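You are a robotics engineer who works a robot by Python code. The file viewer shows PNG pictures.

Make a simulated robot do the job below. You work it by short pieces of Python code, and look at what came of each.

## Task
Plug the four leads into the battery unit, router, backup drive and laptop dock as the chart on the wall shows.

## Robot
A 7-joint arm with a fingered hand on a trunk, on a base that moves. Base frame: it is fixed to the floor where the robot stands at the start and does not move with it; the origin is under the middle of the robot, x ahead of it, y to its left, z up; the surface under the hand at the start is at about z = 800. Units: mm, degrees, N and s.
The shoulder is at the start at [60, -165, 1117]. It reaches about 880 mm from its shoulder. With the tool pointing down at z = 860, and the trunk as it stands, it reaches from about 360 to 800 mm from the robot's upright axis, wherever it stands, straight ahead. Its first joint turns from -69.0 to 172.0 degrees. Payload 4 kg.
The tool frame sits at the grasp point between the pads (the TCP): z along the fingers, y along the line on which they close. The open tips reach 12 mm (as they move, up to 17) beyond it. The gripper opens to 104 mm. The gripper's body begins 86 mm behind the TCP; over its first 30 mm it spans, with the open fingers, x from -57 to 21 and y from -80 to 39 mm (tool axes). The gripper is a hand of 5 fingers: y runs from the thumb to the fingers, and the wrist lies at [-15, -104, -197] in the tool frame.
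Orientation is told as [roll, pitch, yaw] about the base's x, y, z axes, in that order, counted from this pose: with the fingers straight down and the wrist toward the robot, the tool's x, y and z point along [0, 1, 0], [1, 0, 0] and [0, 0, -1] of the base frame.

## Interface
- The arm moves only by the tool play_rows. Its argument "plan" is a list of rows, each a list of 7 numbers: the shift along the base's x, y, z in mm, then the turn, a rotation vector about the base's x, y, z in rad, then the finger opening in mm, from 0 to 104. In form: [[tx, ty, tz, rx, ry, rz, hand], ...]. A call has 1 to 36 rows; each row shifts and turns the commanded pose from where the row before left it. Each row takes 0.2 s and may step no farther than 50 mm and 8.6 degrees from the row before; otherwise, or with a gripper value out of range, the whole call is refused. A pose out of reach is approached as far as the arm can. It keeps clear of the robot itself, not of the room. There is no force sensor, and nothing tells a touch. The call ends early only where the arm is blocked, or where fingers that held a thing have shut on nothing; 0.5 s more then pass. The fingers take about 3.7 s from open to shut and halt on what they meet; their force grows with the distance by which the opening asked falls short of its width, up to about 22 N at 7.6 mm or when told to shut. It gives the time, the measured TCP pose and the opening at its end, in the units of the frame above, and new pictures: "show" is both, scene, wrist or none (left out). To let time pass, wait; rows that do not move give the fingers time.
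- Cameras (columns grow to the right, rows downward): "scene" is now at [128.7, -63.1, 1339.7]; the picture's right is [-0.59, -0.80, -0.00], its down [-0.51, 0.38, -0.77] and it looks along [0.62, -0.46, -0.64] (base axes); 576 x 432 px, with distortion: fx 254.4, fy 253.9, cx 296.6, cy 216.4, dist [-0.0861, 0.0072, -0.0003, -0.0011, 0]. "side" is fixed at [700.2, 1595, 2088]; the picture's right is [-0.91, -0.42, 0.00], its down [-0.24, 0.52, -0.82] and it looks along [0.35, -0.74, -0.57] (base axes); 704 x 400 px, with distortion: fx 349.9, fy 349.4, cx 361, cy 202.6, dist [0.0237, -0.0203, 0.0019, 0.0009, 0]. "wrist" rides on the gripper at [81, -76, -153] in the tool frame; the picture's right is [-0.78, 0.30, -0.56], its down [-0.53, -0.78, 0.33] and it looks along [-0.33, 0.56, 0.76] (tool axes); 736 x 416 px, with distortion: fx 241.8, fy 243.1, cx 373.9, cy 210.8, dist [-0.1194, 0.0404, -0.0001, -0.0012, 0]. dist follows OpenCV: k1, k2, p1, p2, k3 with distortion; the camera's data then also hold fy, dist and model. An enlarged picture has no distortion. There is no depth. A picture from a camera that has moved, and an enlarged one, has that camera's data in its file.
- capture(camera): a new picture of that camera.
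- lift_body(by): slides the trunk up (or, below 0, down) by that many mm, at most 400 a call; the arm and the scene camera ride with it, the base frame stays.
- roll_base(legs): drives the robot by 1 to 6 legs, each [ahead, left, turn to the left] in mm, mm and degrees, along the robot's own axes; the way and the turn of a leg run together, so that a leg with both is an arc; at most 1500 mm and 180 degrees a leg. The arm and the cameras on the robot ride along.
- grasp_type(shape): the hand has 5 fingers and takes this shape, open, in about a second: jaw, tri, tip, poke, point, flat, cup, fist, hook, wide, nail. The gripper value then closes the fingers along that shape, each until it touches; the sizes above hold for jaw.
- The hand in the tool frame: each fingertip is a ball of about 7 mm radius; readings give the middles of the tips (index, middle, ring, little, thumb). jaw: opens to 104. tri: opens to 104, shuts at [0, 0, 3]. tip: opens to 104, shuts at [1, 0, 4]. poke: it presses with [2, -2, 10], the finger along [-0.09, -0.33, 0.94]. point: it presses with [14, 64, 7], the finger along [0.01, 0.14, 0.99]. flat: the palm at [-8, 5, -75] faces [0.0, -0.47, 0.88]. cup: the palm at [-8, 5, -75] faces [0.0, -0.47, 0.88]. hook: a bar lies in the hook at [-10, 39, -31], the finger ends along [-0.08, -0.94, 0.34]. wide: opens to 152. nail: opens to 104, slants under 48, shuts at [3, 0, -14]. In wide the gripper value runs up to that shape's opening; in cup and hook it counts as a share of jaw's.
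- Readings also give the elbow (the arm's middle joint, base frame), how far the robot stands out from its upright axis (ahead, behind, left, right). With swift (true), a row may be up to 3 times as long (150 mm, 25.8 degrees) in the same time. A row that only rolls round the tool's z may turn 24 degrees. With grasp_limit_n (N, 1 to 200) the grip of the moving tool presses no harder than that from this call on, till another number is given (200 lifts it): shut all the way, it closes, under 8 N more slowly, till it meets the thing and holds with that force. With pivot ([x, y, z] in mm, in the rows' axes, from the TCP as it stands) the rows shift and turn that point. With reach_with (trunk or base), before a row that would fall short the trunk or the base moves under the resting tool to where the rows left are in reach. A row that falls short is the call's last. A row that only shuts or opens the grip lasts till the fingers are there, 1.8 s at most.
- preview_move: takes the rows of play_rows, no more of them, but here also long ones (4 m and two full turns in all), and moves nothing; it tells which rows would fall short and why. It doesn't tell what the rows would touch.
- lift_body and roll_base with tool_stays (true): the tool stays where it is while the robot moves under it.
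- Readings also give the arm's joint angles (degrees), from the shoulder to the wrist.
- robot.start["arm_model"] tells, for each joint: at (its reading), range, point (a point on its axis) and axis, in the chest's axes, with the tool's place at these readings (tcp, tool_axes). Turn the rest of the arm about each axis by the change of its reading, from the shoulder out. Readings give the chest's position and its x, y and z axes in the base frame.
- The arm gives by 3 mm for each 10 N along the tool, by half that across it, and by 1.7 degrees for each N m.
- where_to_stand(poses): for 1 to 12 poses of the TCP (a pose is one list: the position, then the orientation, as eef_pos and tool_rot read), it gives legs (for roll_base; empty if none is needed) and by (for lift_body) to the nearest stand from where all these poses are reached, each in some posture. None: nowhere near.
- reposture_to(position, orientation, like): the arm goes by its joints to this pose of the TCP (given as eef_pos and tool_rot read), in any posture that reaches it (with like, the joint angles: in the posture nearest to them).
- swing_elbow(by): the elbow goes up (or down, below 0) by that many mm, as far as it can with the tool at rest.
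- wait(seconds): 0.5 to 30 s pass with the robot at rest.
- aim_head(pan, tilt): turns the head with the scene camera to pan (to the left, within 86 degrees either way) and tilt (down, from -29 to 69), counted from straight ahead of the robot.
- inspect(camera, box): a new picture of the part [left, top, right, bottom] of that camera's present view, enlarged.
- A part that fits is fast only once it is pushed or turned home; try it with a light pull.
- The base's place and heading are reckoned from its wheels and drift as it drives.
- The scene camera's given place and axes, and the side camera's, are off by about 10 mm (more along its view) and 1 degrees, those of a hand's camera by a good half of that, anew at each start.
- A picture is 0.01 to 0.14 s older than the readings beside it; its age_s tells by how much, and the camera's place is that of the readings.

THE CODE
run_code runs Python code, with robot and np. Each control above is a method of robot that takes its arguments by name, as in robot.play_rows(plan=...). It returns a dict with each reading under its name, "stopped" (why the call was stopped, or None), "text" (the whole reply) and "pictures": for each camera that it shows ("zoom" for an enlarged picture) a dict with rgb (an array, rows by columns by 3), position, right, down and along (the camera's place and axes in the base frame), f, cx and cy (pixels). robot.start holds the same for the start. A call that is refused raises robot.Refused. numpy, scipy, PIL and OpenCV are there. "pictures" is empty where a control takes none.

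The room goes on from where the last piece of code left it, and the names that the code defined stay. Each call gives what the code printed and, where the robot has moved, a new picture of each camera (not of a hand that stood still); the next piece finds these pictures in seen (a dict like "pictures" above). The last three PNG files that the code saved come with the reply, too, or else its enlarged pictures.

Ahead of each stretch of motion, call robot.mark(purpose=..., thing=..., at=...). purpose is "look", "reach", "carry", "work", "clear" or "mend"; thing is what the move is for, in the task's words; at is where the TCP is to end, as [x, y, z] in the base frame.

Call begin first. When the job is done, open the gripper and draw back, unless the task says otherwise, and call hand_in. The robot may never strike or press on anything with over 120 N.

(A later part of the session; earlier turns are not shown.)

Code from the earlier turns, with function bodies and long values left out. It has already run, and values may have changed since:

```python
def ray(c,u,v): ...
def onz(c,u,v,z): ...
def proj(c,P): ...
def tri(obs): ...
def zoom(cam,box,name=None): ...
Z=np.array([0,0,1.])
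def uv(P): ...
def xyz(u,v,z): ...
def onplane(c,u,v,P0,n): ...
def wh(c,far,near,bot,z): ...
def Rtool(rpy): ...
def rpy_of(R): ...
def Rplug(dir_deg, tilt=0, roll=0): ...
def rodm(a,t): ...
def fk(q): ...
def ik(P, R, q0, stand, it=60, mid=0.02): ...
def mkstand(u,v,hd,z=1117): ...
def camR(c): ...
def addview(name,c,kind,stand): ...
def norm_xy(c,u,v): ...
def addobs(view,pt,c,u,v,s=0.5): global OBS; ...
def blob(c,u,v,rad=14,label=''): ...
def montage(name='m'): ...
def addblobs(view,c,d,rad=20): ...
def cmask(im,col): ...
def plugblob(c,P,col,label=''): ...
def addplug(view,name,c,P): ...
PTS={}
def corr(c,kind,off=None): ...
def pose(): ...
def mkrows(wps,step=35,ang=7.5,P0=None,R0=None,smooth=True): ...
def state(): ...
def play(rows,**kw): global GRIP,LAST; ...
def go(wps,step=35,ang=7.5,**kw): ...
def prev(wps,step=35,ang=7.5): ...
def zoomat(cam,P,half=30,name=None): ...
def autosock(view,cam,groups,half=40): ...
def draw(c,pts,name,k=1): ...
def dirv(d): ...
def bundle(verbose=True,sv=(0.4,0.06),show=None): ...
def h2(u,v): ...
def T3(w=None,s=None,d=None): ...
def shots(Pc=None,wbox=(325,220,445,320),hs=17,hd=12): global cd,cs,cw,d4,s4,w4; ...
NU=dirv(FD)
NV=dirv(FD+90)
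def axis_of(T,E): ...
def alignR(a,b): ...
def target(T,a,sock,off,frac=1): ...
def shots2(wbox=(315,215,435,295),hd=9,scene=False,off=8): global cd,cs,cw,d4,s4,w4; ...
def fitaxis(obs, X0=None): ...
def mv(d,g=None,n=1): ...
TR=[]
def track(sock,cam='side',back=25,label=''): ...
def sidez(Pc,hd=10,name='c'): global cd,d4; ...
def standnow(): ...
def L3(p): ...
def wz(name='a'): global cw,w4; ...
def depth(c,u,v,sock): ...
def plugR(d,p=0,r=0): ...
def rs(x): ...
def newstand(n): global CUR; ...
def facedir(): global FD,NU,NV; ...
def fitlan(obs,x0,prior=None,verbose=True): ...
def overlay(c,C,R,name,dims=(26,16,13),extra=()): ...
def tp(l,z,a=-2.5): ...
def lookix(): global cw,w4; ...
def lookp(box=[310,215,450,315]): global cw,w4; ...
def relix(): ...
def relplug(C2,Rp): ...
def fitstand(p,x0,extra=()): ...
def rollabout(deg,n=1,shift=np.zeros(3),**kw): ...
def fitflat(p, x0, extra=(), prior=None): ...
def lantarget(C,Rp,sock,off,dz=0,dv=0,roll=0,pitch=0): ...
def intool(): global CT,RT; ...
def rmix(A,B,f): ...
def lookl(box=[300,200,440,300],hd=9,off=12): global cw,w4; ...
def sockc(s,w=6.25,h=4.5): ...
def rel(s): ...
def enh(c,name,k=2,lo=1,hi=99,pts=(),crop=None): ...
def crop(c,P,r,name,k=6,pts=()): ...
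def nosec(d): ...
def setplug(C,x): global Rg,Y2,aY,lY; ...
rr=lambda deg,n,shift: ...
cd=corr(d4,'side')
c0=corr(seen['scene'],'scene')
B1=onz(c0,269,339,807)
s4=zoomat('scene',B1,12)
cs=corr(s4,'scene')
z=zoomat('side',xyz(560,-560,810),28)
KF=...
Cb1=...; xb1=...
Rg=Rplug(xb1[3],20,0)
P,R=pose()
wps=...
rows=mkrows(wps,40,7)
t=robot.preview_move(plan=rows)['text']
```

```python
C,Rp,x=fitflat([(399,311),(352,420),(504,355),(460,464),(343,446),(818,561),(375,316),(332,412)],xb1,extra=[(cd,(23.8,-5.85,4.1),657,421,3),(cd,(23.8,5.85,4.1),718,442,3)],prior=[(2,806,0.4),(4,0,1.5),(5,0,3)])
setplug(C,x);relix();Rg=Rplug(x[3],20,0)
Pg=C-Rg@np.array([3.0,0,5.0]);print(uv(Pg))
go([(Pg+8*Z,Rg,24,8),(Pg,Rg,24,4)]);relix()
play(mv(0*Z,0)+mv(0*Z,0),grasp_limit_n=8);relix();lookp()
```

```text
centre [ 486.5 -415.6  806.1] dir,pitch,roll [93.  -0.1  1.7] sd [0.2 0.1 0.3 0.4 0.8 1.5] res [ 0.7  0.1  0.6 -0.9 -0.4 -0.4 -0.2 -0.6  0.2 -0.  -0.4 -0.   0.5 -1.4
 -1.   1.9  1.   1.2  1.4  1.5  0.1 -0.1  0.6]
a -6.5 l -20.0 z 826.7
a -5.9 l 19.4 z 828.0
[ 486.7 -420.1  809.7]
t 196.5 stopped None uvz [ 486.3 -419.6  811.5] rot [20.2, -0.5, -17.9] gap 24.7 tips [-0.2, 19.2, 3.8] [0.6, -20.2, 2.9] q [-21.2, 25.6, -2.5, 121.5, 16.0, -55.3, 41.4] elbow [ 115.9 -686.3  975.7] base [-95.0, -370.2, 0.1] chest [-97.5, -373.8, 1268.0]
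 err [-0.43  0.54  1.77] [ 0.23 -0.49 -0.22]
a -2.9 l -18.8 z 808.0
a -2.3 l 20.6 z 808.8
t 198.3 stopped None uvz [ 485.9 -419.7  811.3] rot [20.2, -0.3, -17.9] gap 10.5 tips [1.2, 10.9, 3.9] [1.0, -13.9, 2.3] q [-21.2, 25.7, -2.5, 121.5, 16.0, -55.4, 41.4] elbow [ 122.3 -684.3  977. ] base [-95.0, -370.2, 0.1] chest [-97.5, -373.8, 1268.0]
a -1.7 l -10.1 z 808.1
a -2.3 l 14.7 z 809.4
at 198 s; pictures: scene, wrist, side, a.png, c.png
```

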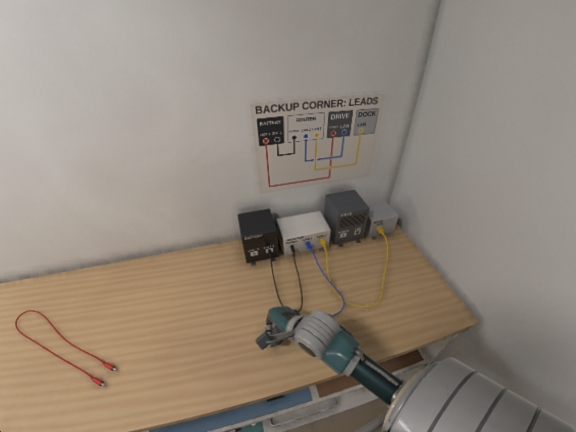

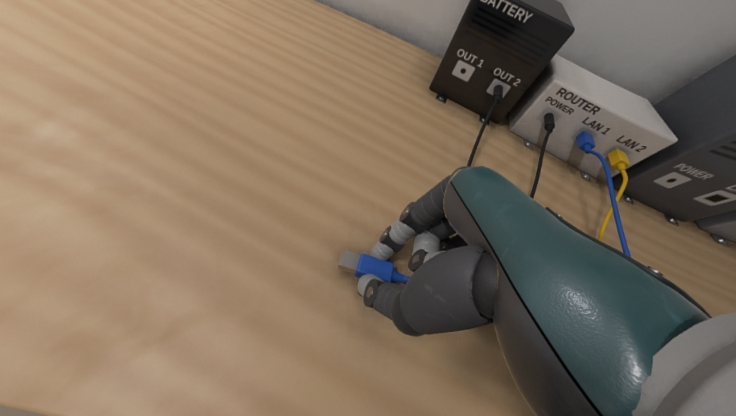

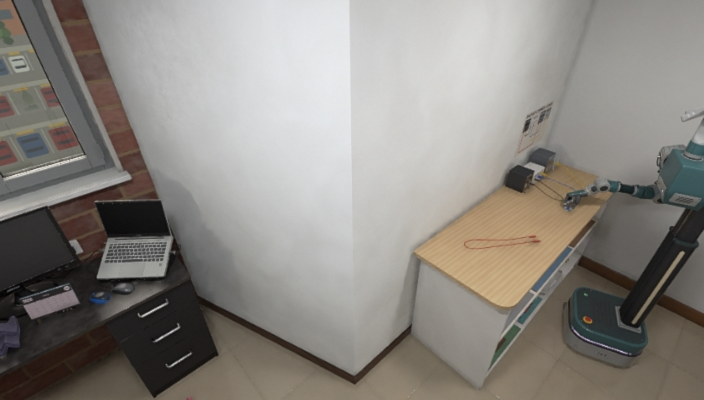

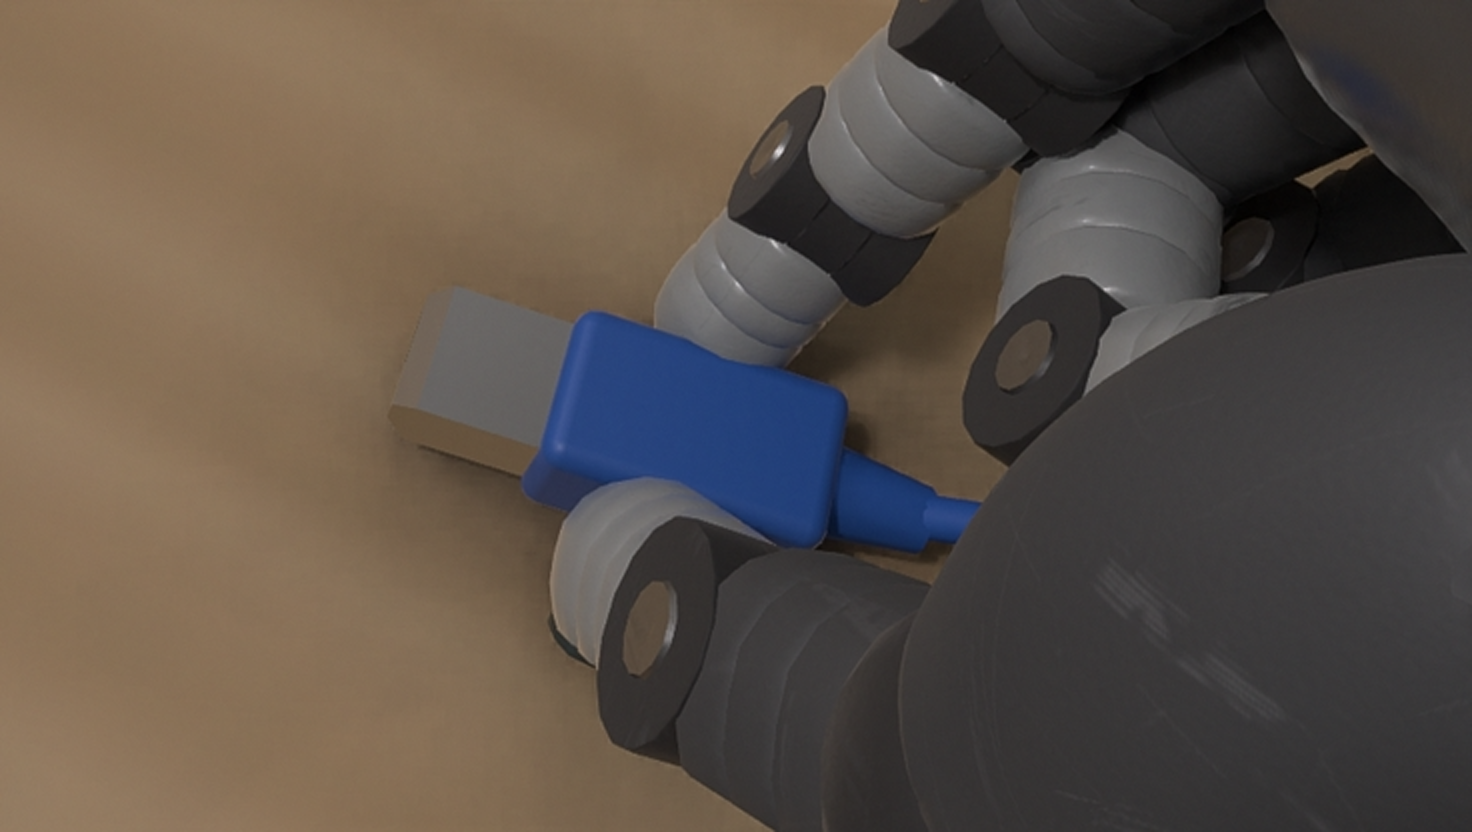

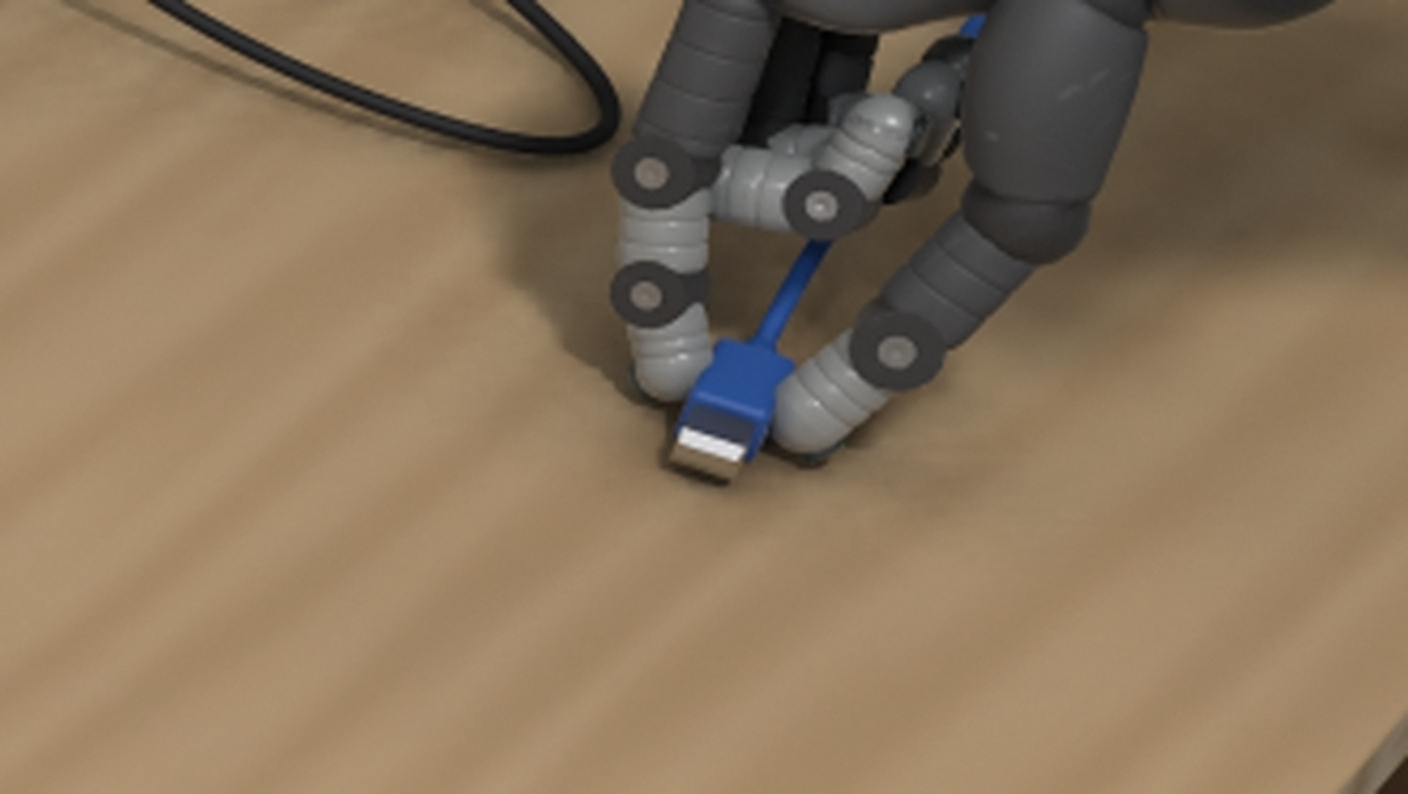

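```python
C,Rp,x=fitflat([(455,287),(419,411),(575,323),(538,446),(406,440),(930,519),(428,295),(392,404)],x,extra=[(cd,(23.8,-5.85,4.1),684,425,3),(cd,(23.8,5.85,4.1),745,445,3)]);intool()
Pt,Rt=lantarget(C,Rp,'dlan',14)
P,R=pose()
robot.mark(purpose='carry',thing='blue lead, second plug, to drive LAN',at=L3(Pt))
P1=P+18.5*Z
wps=[(xyz(500,-440,870),rmix(R,Rt,.05),None,20),(xyz(595,-590,945),rmix(R,Rt,.62)),(Pt-60*NU+50*Z+35*NV,Rt),(Pt-18*NU+5*Z,Rt,None,22),(Pt,Rt,None,10)]
rows=mv(4*Z)+mv(8*Z)+mv(8*Z)+mkrows(wps,32,6.5,P0=P1,R0=R);t=robot.preview_move(plan=rows)['text'];print(t,len(rows))
if 'every row' in t:
    play(rows,grasp_limit_n=13);lookl()
```

```text
centre [ 484.5 -416.5  807.2] dir,pitch,roll [98.3 -0.2  1.8] sd [0.2 0.1 0.5 0.4 0.9 1.6] res [ 0.8  0.2 -0.1 -1.3 -0.7  0.2  0.3 -0.1 -0.1  0.1 -0.1 -0.1  0.4 -1.5
 -0.5  2.1  0.3  1.   1.3  0.8]
in tool [ 1.6 -1.3  5. ] [ -20.4   -5.5 -177.9]
index [ -2.  -12.    1.3] thumb [-0.3 12.8  1.9]
every row is in reach
fingertips at the last pose, as now bent (base frame): [[383.0, -1016.0, 847.0], [364.0, -989.0, 898.0], [349.0, -977.0, 899.0], [339.0, -971.0, 900.0], [394.0, -993.0, 847.0]] 28
t 204.3 stopped None uvz [ 716.  -803.9  849.1] rot [20.2, -1.9, -116.9] gap 10.0 tips [1.2, 10.9, 3.9] [1.0, -13.9, 2.3] q [21.2, 27.6, 23.1, 68.3, -23.5, -78.8, 93.9] elbow [ 328.5 -625.2  995.7] base [-95.0, -370.2, 0.1] chest [-93.9, -376.5, 1267.4]
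at 204 s; pictures: scene, wrist, side, a.png, c.png
```

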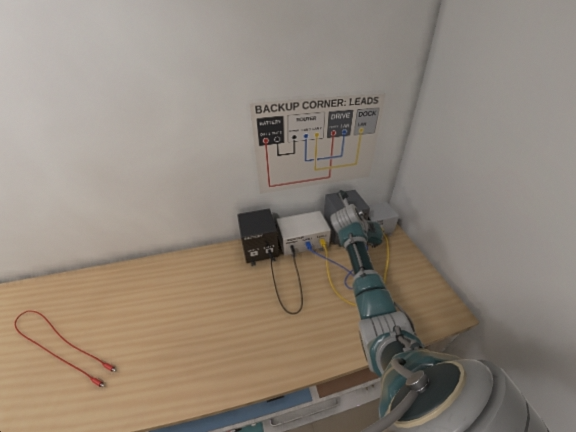

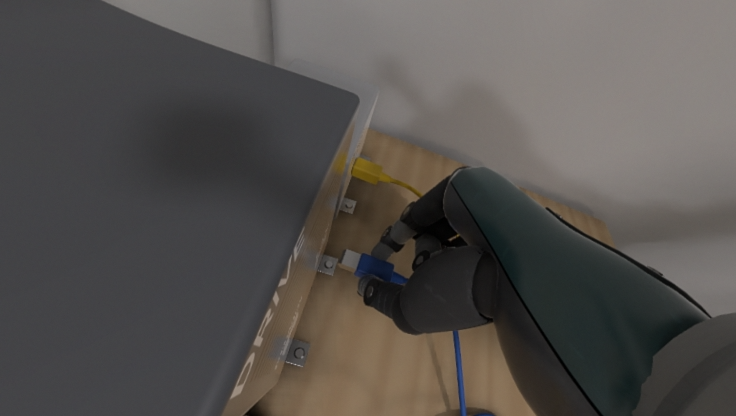

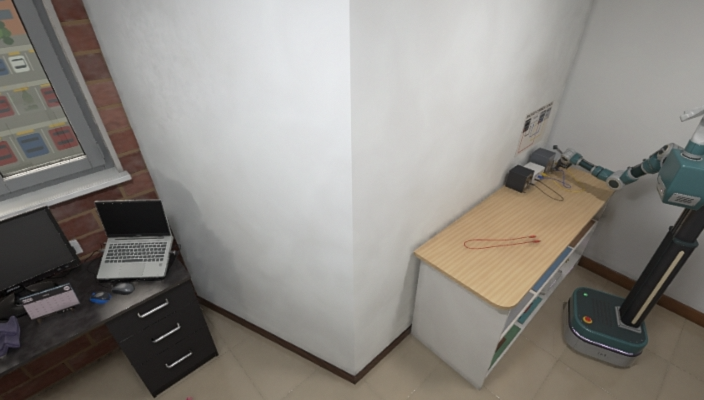

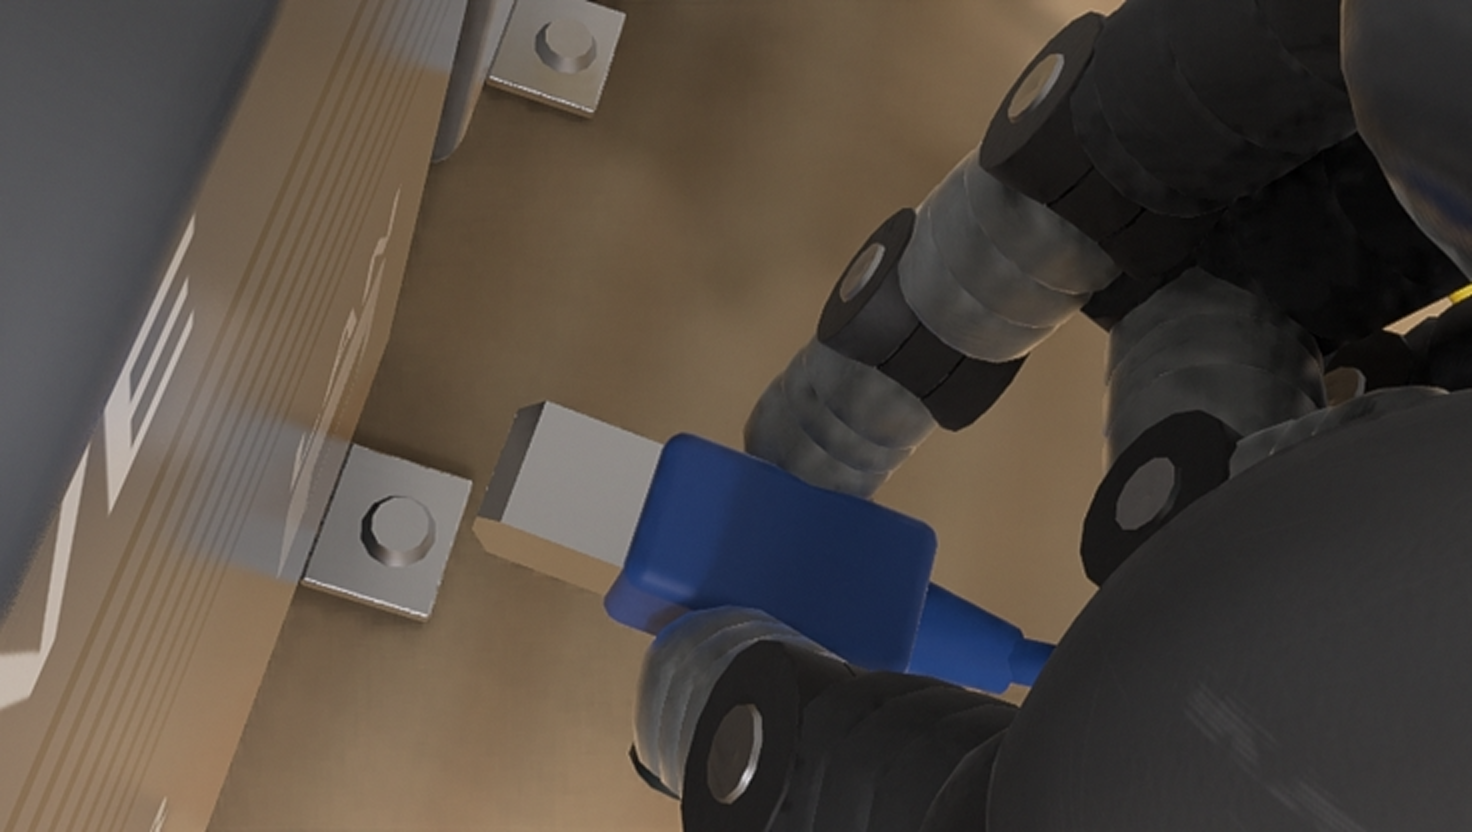

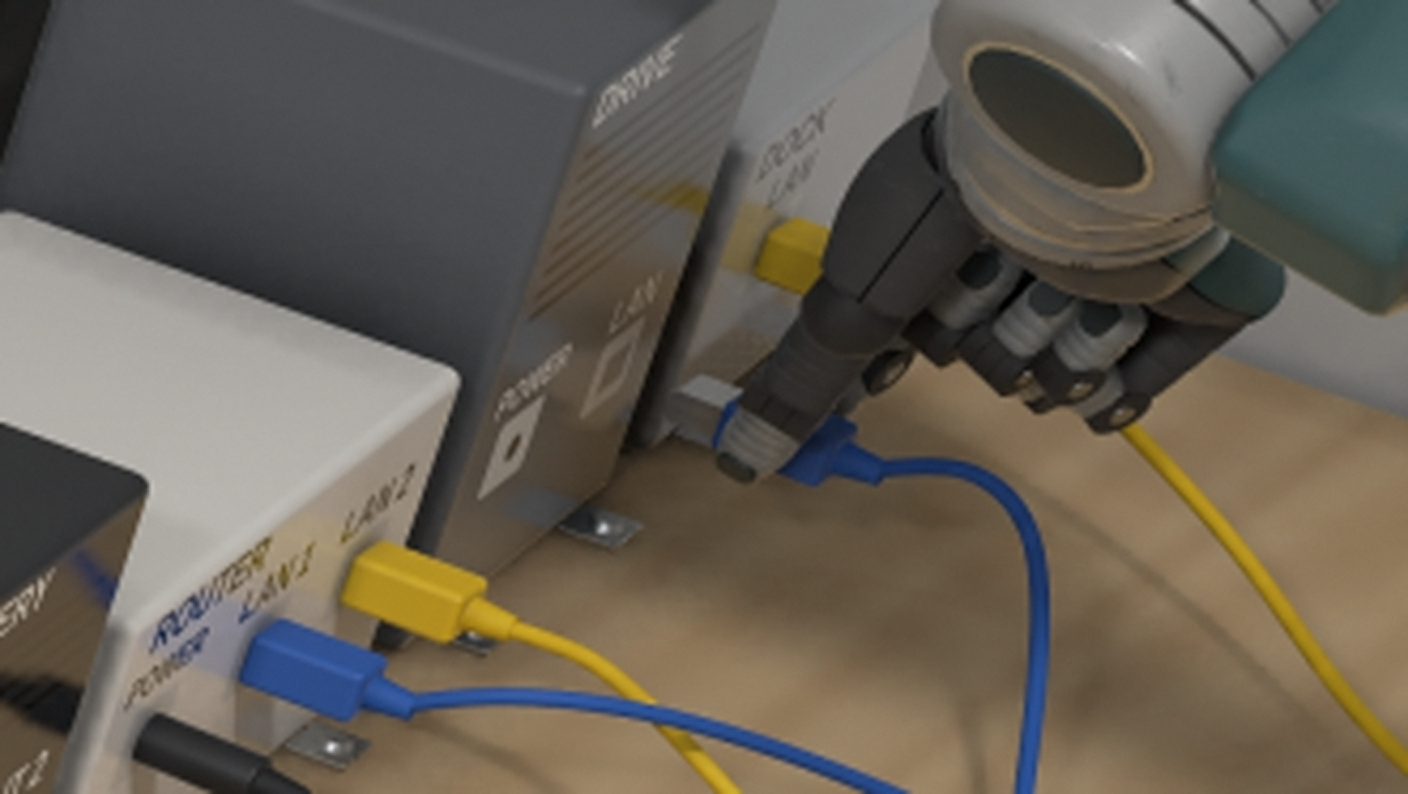

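```python
PW=[(547,401),(500,521),(664,444),(620,568),(489,552),(1015,662),(519,409),(477,516)]
C,Rp,x=fitflat(PW,[720,-804,845,0,0,0],extra=[(cd,(-23.6,0,0),881,472,3),(cd,(23.8,-5.85,4.1),704,374,3)]);intool();rel('dlan')
dd=26-(C+26*Rp[:,0]-PTS['dlan'])@NU
z=corr(zoom('wrist',[312,226,392,272]),'wrist');enh(z,'a',pts=sockc('dlan',7,5))
crop(cd,PTS['dlan']-12*NU,50,'c',8,nosec(dd)+nosec(23.8))
zz=zoomat('side',xyz(640,-700,820),22);draw(zz,[],'b',2)
```

```text
centre [ 719.  -803.7  842.9] dir,pitch,roll [-4.3 -0.7 -0.3] sd [0.1 0.3 0.6 0.5 1.  1.8] res [ 0.3  0.4  0.8 -0.3 -0.6  0.2  0.1 -0.8  0.1  0.2 -0.1  0.3  0.5 -1.8
 -1.   1.6  0.3 -0.2 -2.2  0.1]
in tool [ 0.6 -0.7  6.8] [ -20.8   -2.  -178.4]
index [ -0.9 -11.5   3.3] thumb [-0.8 13.4  4. ]
tip rel socket: along -13.8 left -1.7 up -3.0
at 204 s; pictures: a.png, c.png, b.png
```

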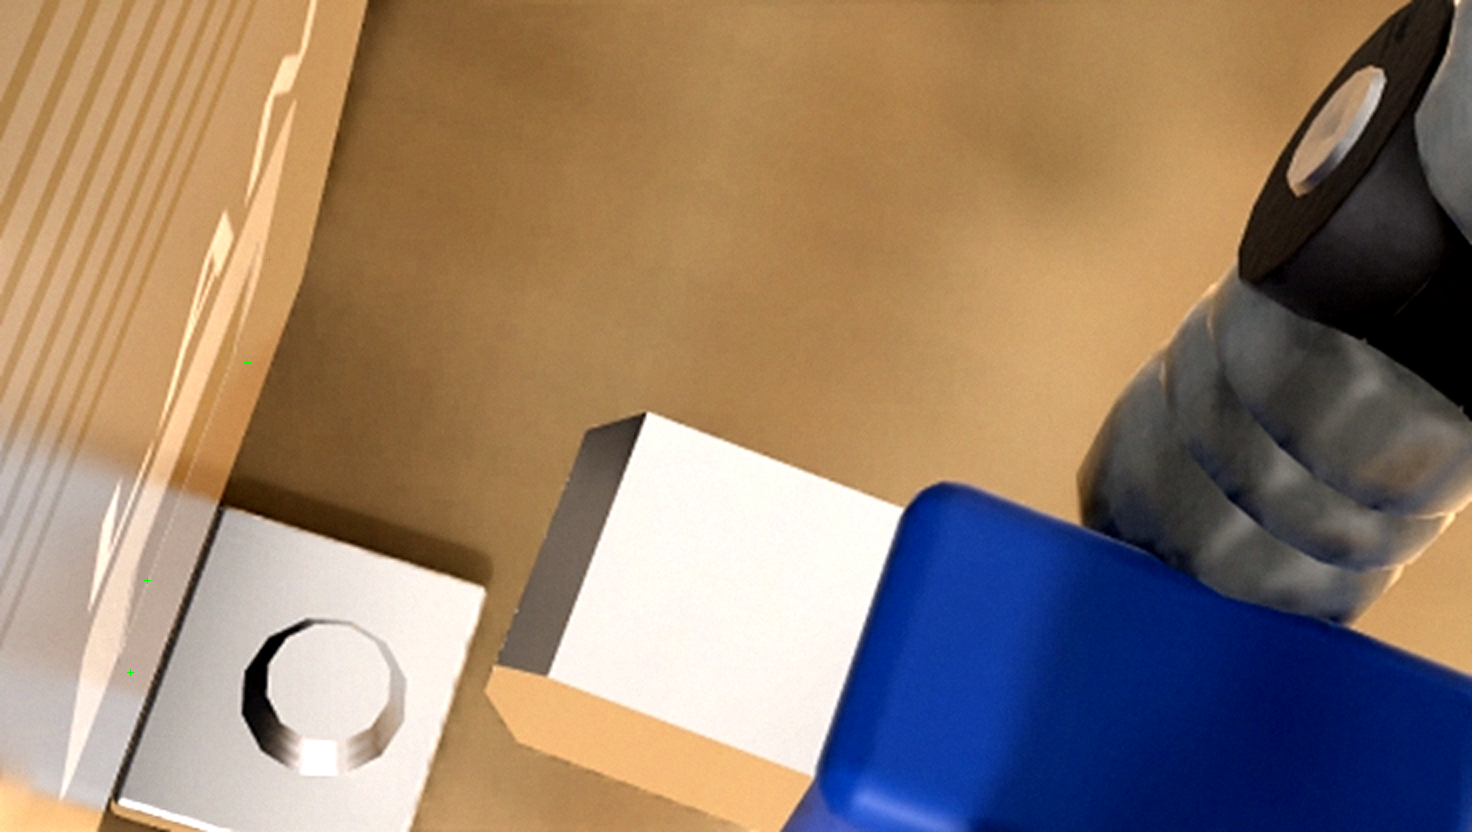

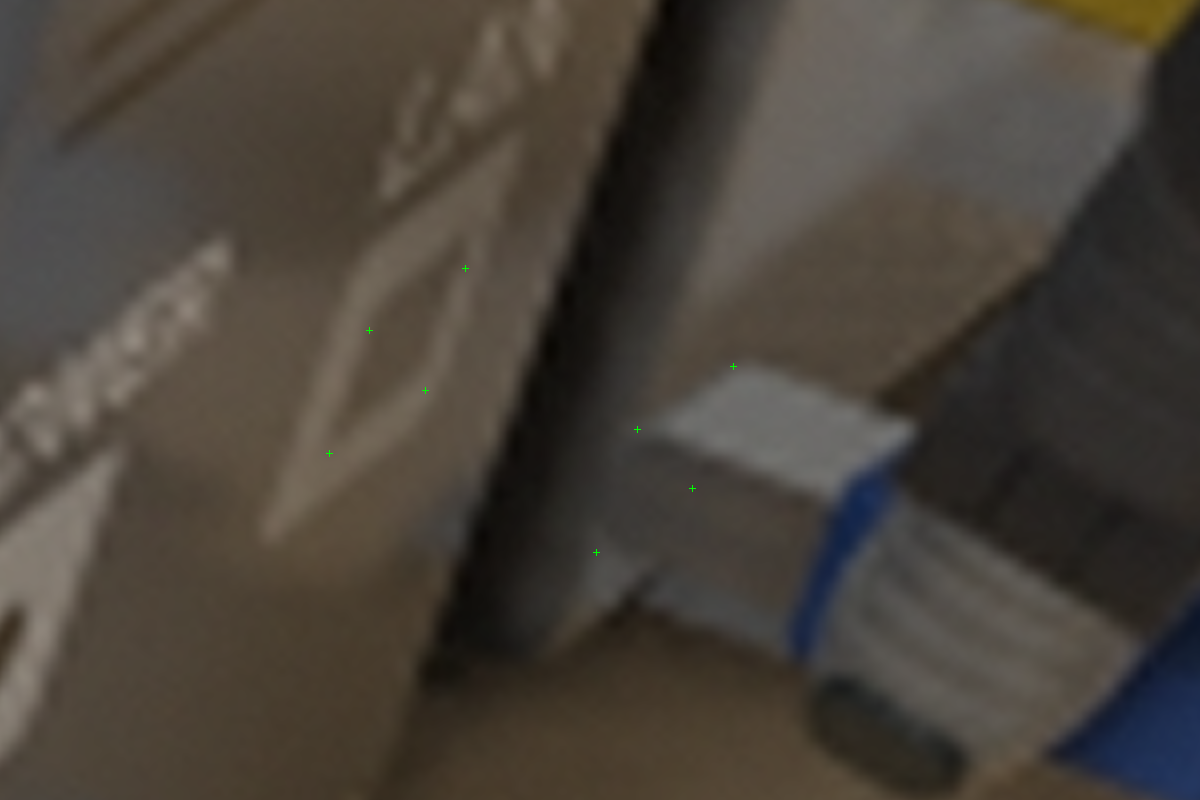

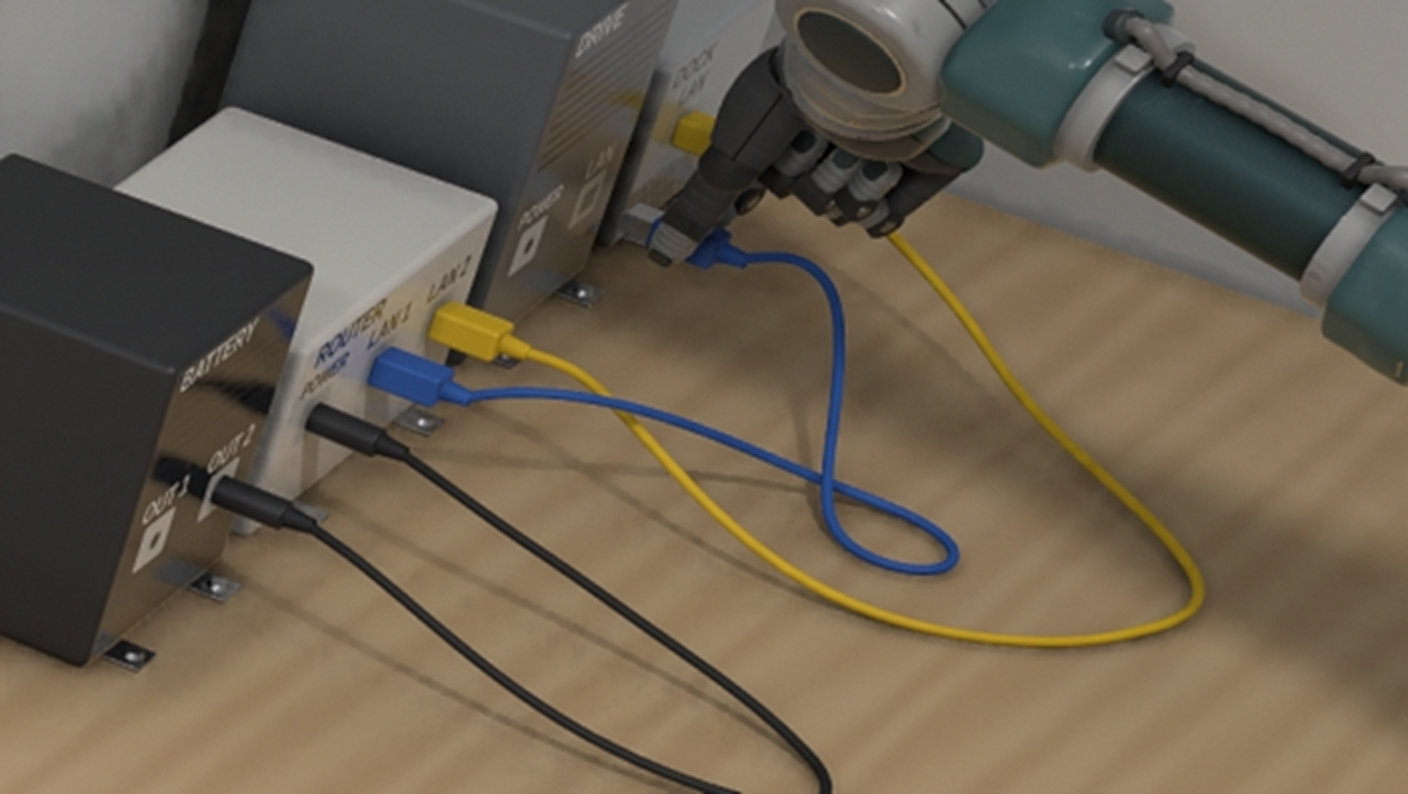

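```python
S_=tri([(z,*h2(191,452)),(cd,*h2(613,369))]);print(uv(S_[0]),S_[1]);PTS['dlan']=S_[0];rel('dlan')
Pt,Rt=lantarget(C,Rp,'dlan',4)
go([(Pt,Rt)],8,4);lookl()
```

```text
[ 759.  -805.3  843.9] [0.3, 0.3]
tip rel socket: along -14.1 left -0.5 up -1.4
t 205.5 stopped None uvz [ 726.6 -804.6  850. ] rot [21.1, -1.5, -113.3] gap 11.0 tips [1.2, 10.9, 3.9] [1.0, -13.9, 2.3] q [21.2, 28.3, 23.1, 67.6, -21.4, -75.6, 91.6] elbow [ 329.4 -629.2  995.4] base [-95.0, -370.2, 0.1] chest [-93.8, -376.5, 1267.4]
 err [ 0.67  0.74 -0.1 ] [ 0.1  -0.2   0.07]
at 206 s; pictures: scene, wrist, side, a.png, c.png
```

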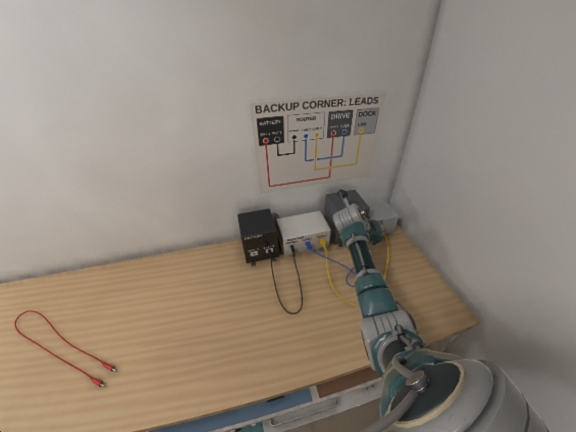

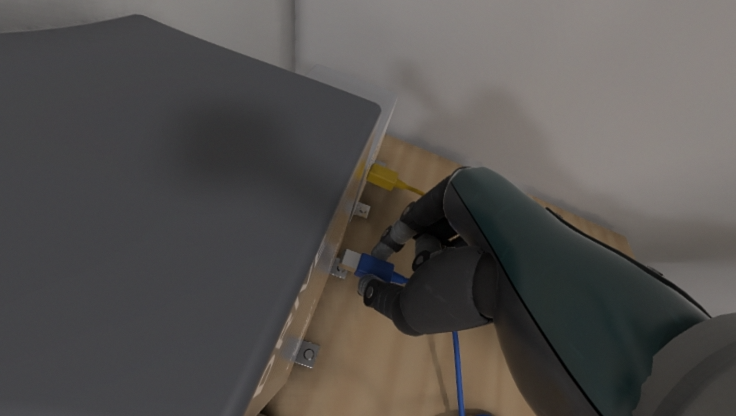

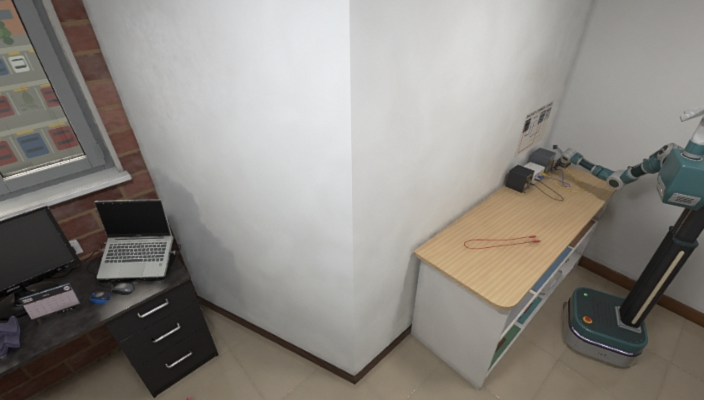

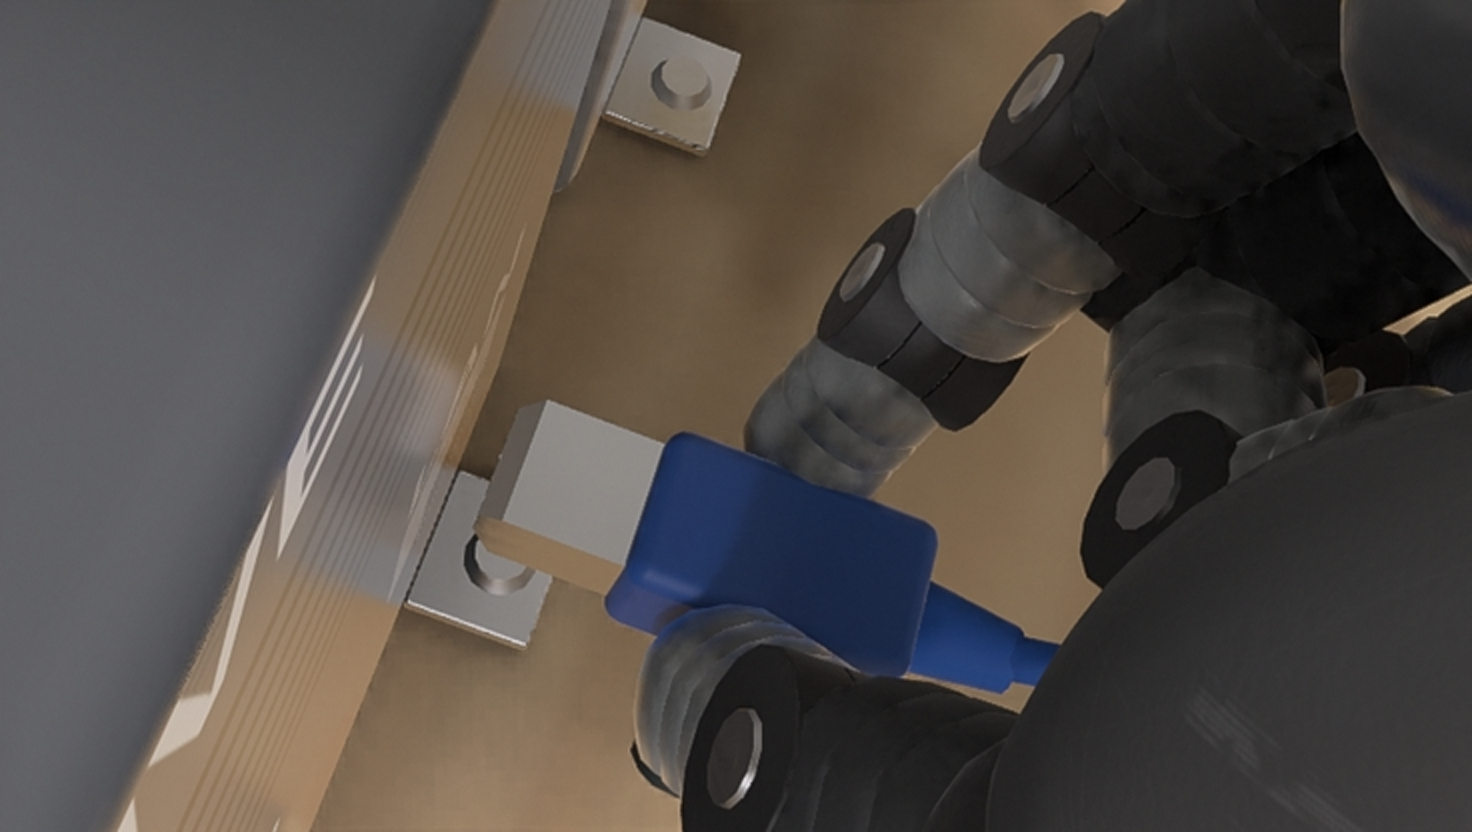

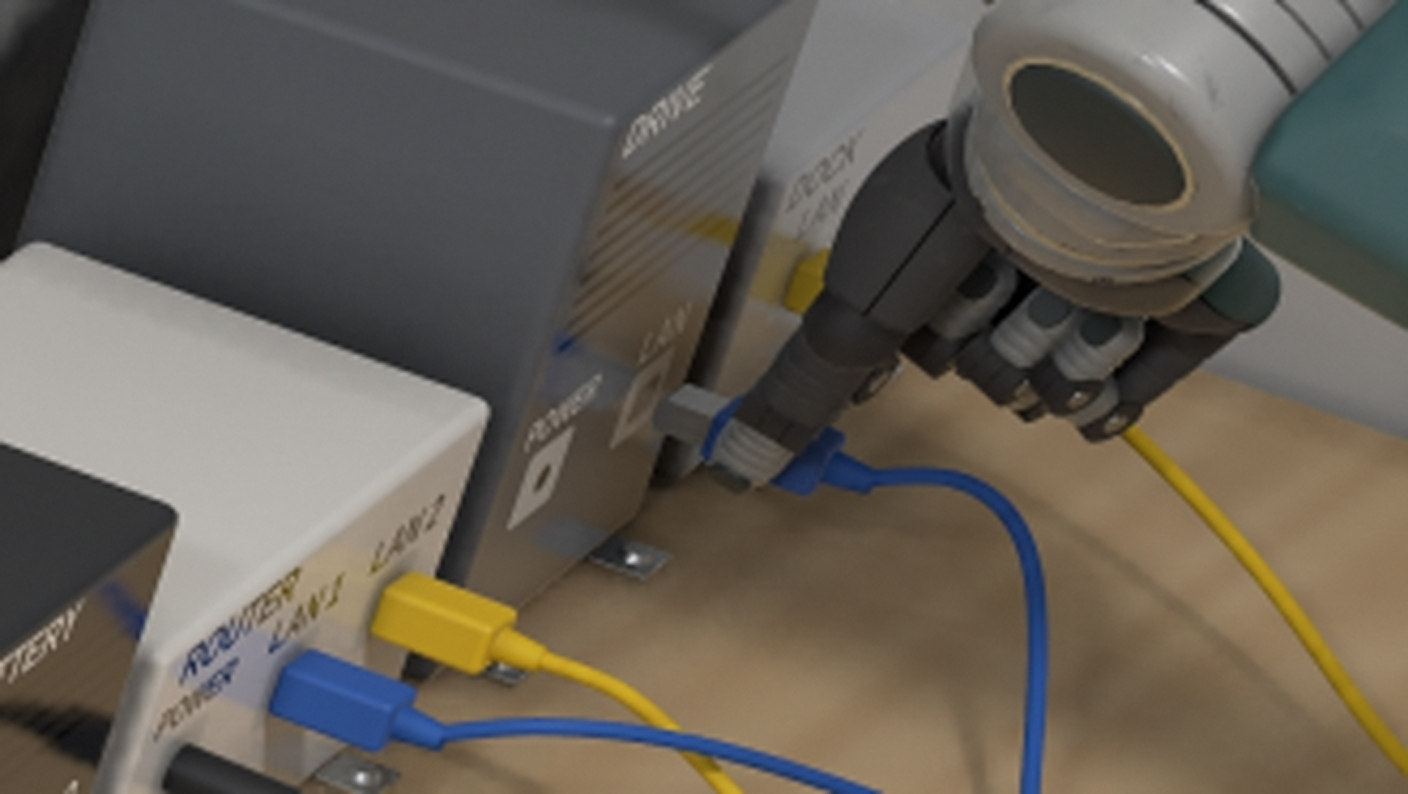

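```python
C,Rp,x=fitflat(PW,[730,-804,845,0,0,0],extra=[(cd,(-23.6,0,0),870,480,3),(cd,(23.8,-5.85,4.1),687,383,3)]);intool();rel('dlan')
dd=26-(C+26*Rp[:,0]-PTS['dlan'])@NU
z=corr(zoom('wrist',[316,230,396,276]),'wrist');enh(z,'a',pts=[C+dd*Rp[:,0]]+nosec(dd))
crop(cd,PTS['dlan']-6*NU,40,'c',8,nosec(dd))
```

```text
centre [ 729.2 -805.2  844.3] dir,pitch,roll [-0.8  0.   0.1] sd [0.1 0.3 0.6 0.5 1.  1.8] res [ 0.3  0.5  0.8 -0.4 -0.7  0.2 -0.  -0.9  0.1  0.1 -0.6  0.3  0.5 -1.7
 -1.   1.6  1.  -0.5 -1.1  0.1]
in tool [0.3 0.3 6.3] [ -21.    -1.8 -178.4]
index [ -0.4 -10.5   2.8] thumb [-0.4 14.4  3.5]
tip rel socket: along -3.8 left -0.3 up 0.4
at 206 s; pictures: a.png, c.png
```

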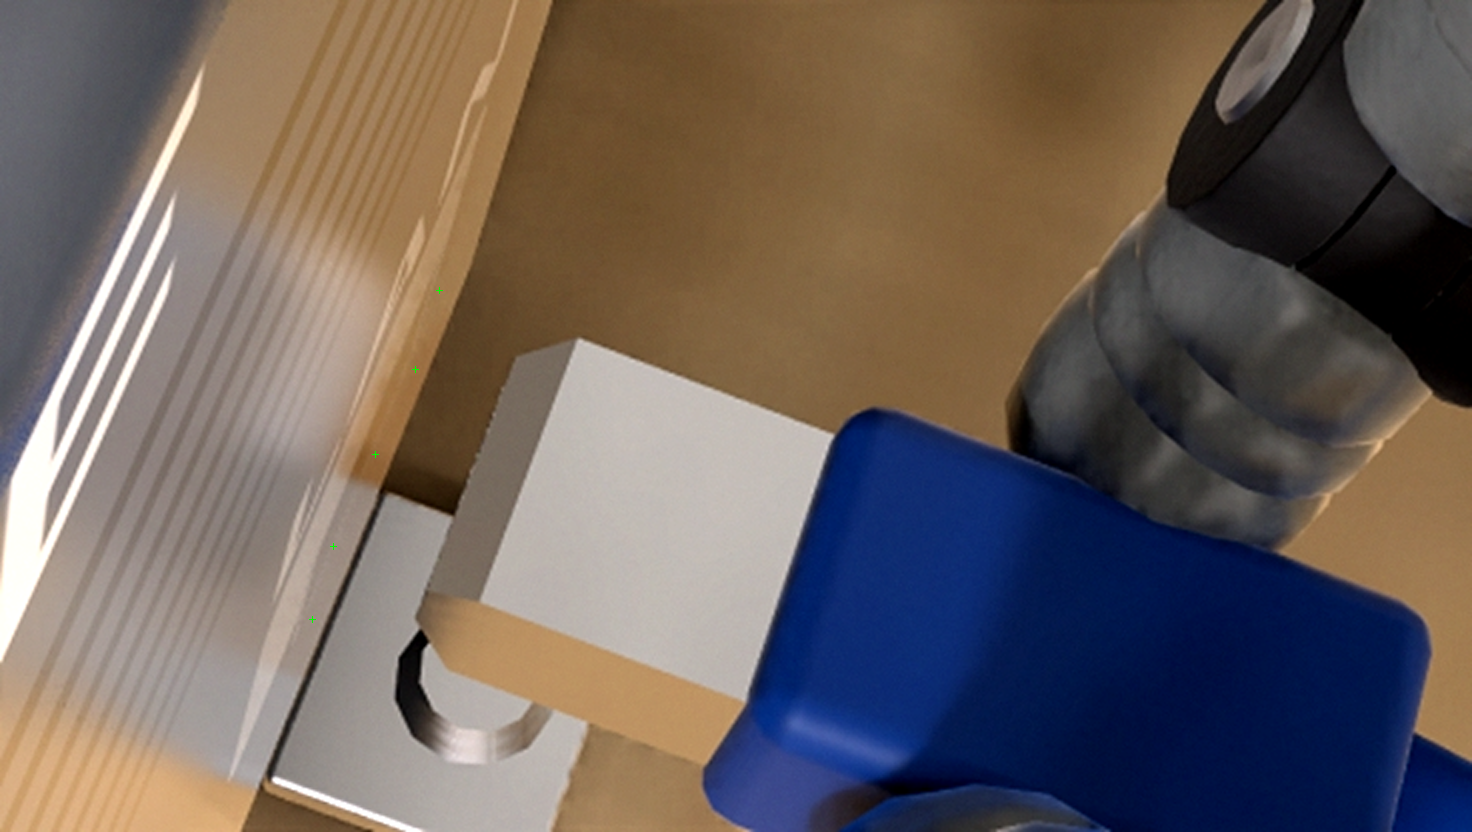

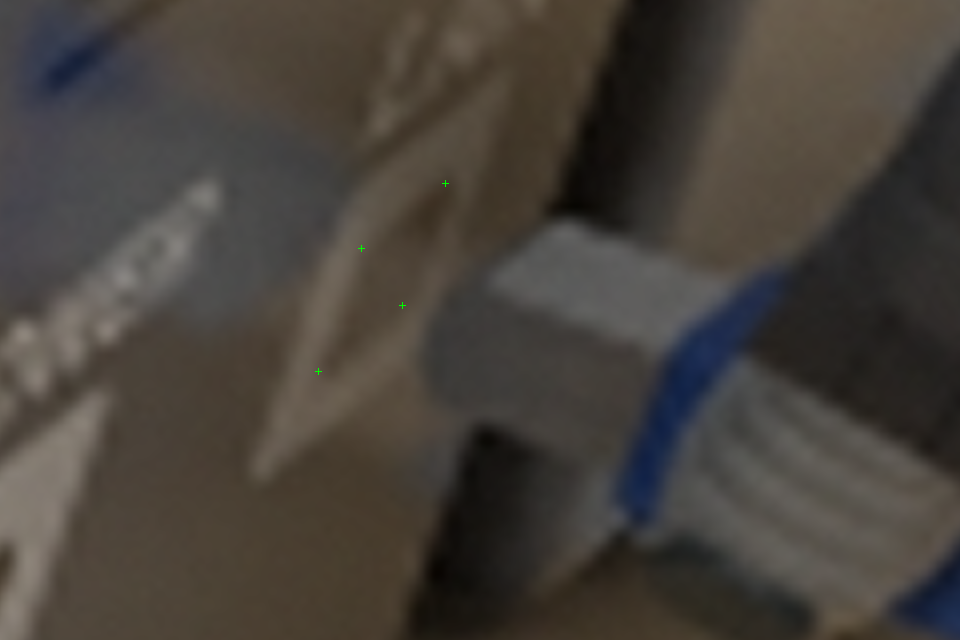

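```python
robot.mark(purpose='work',thing='blue lead into drive LAN',at=L3(pose()[0]+20*NU))
TR.clear();track('dlan',label='-4')
play(mv(4.5*NU-0.3*Z,n=2)+mv(2*NU)+mv(2*NU+0.5*NV)+mv(8*NU+3.4*NV-0.4*Z,n=4),grasp_limit_n=15);track('dlan',label='12');lookl()
```

```text
t 207.6 stopped None uvz [ 739.4 -803.   849.9] rot [20.7, -1.7, -113.5] gap 9.3 tips [0.9, 11.8, 4.5] [1.7, -12.4, 2.6] q [24.6, 28.6, 21.7, 63.0, -22.7, -74.4, 92.3] elbow [ 344.5 -625.4 1005.3] base [-95.1, -370.3, -0.0] chest [-96.4, -374.6, 1268.1]
at 208 s; pictures: scene, wrist, side, t.png, a.png, c.png
```

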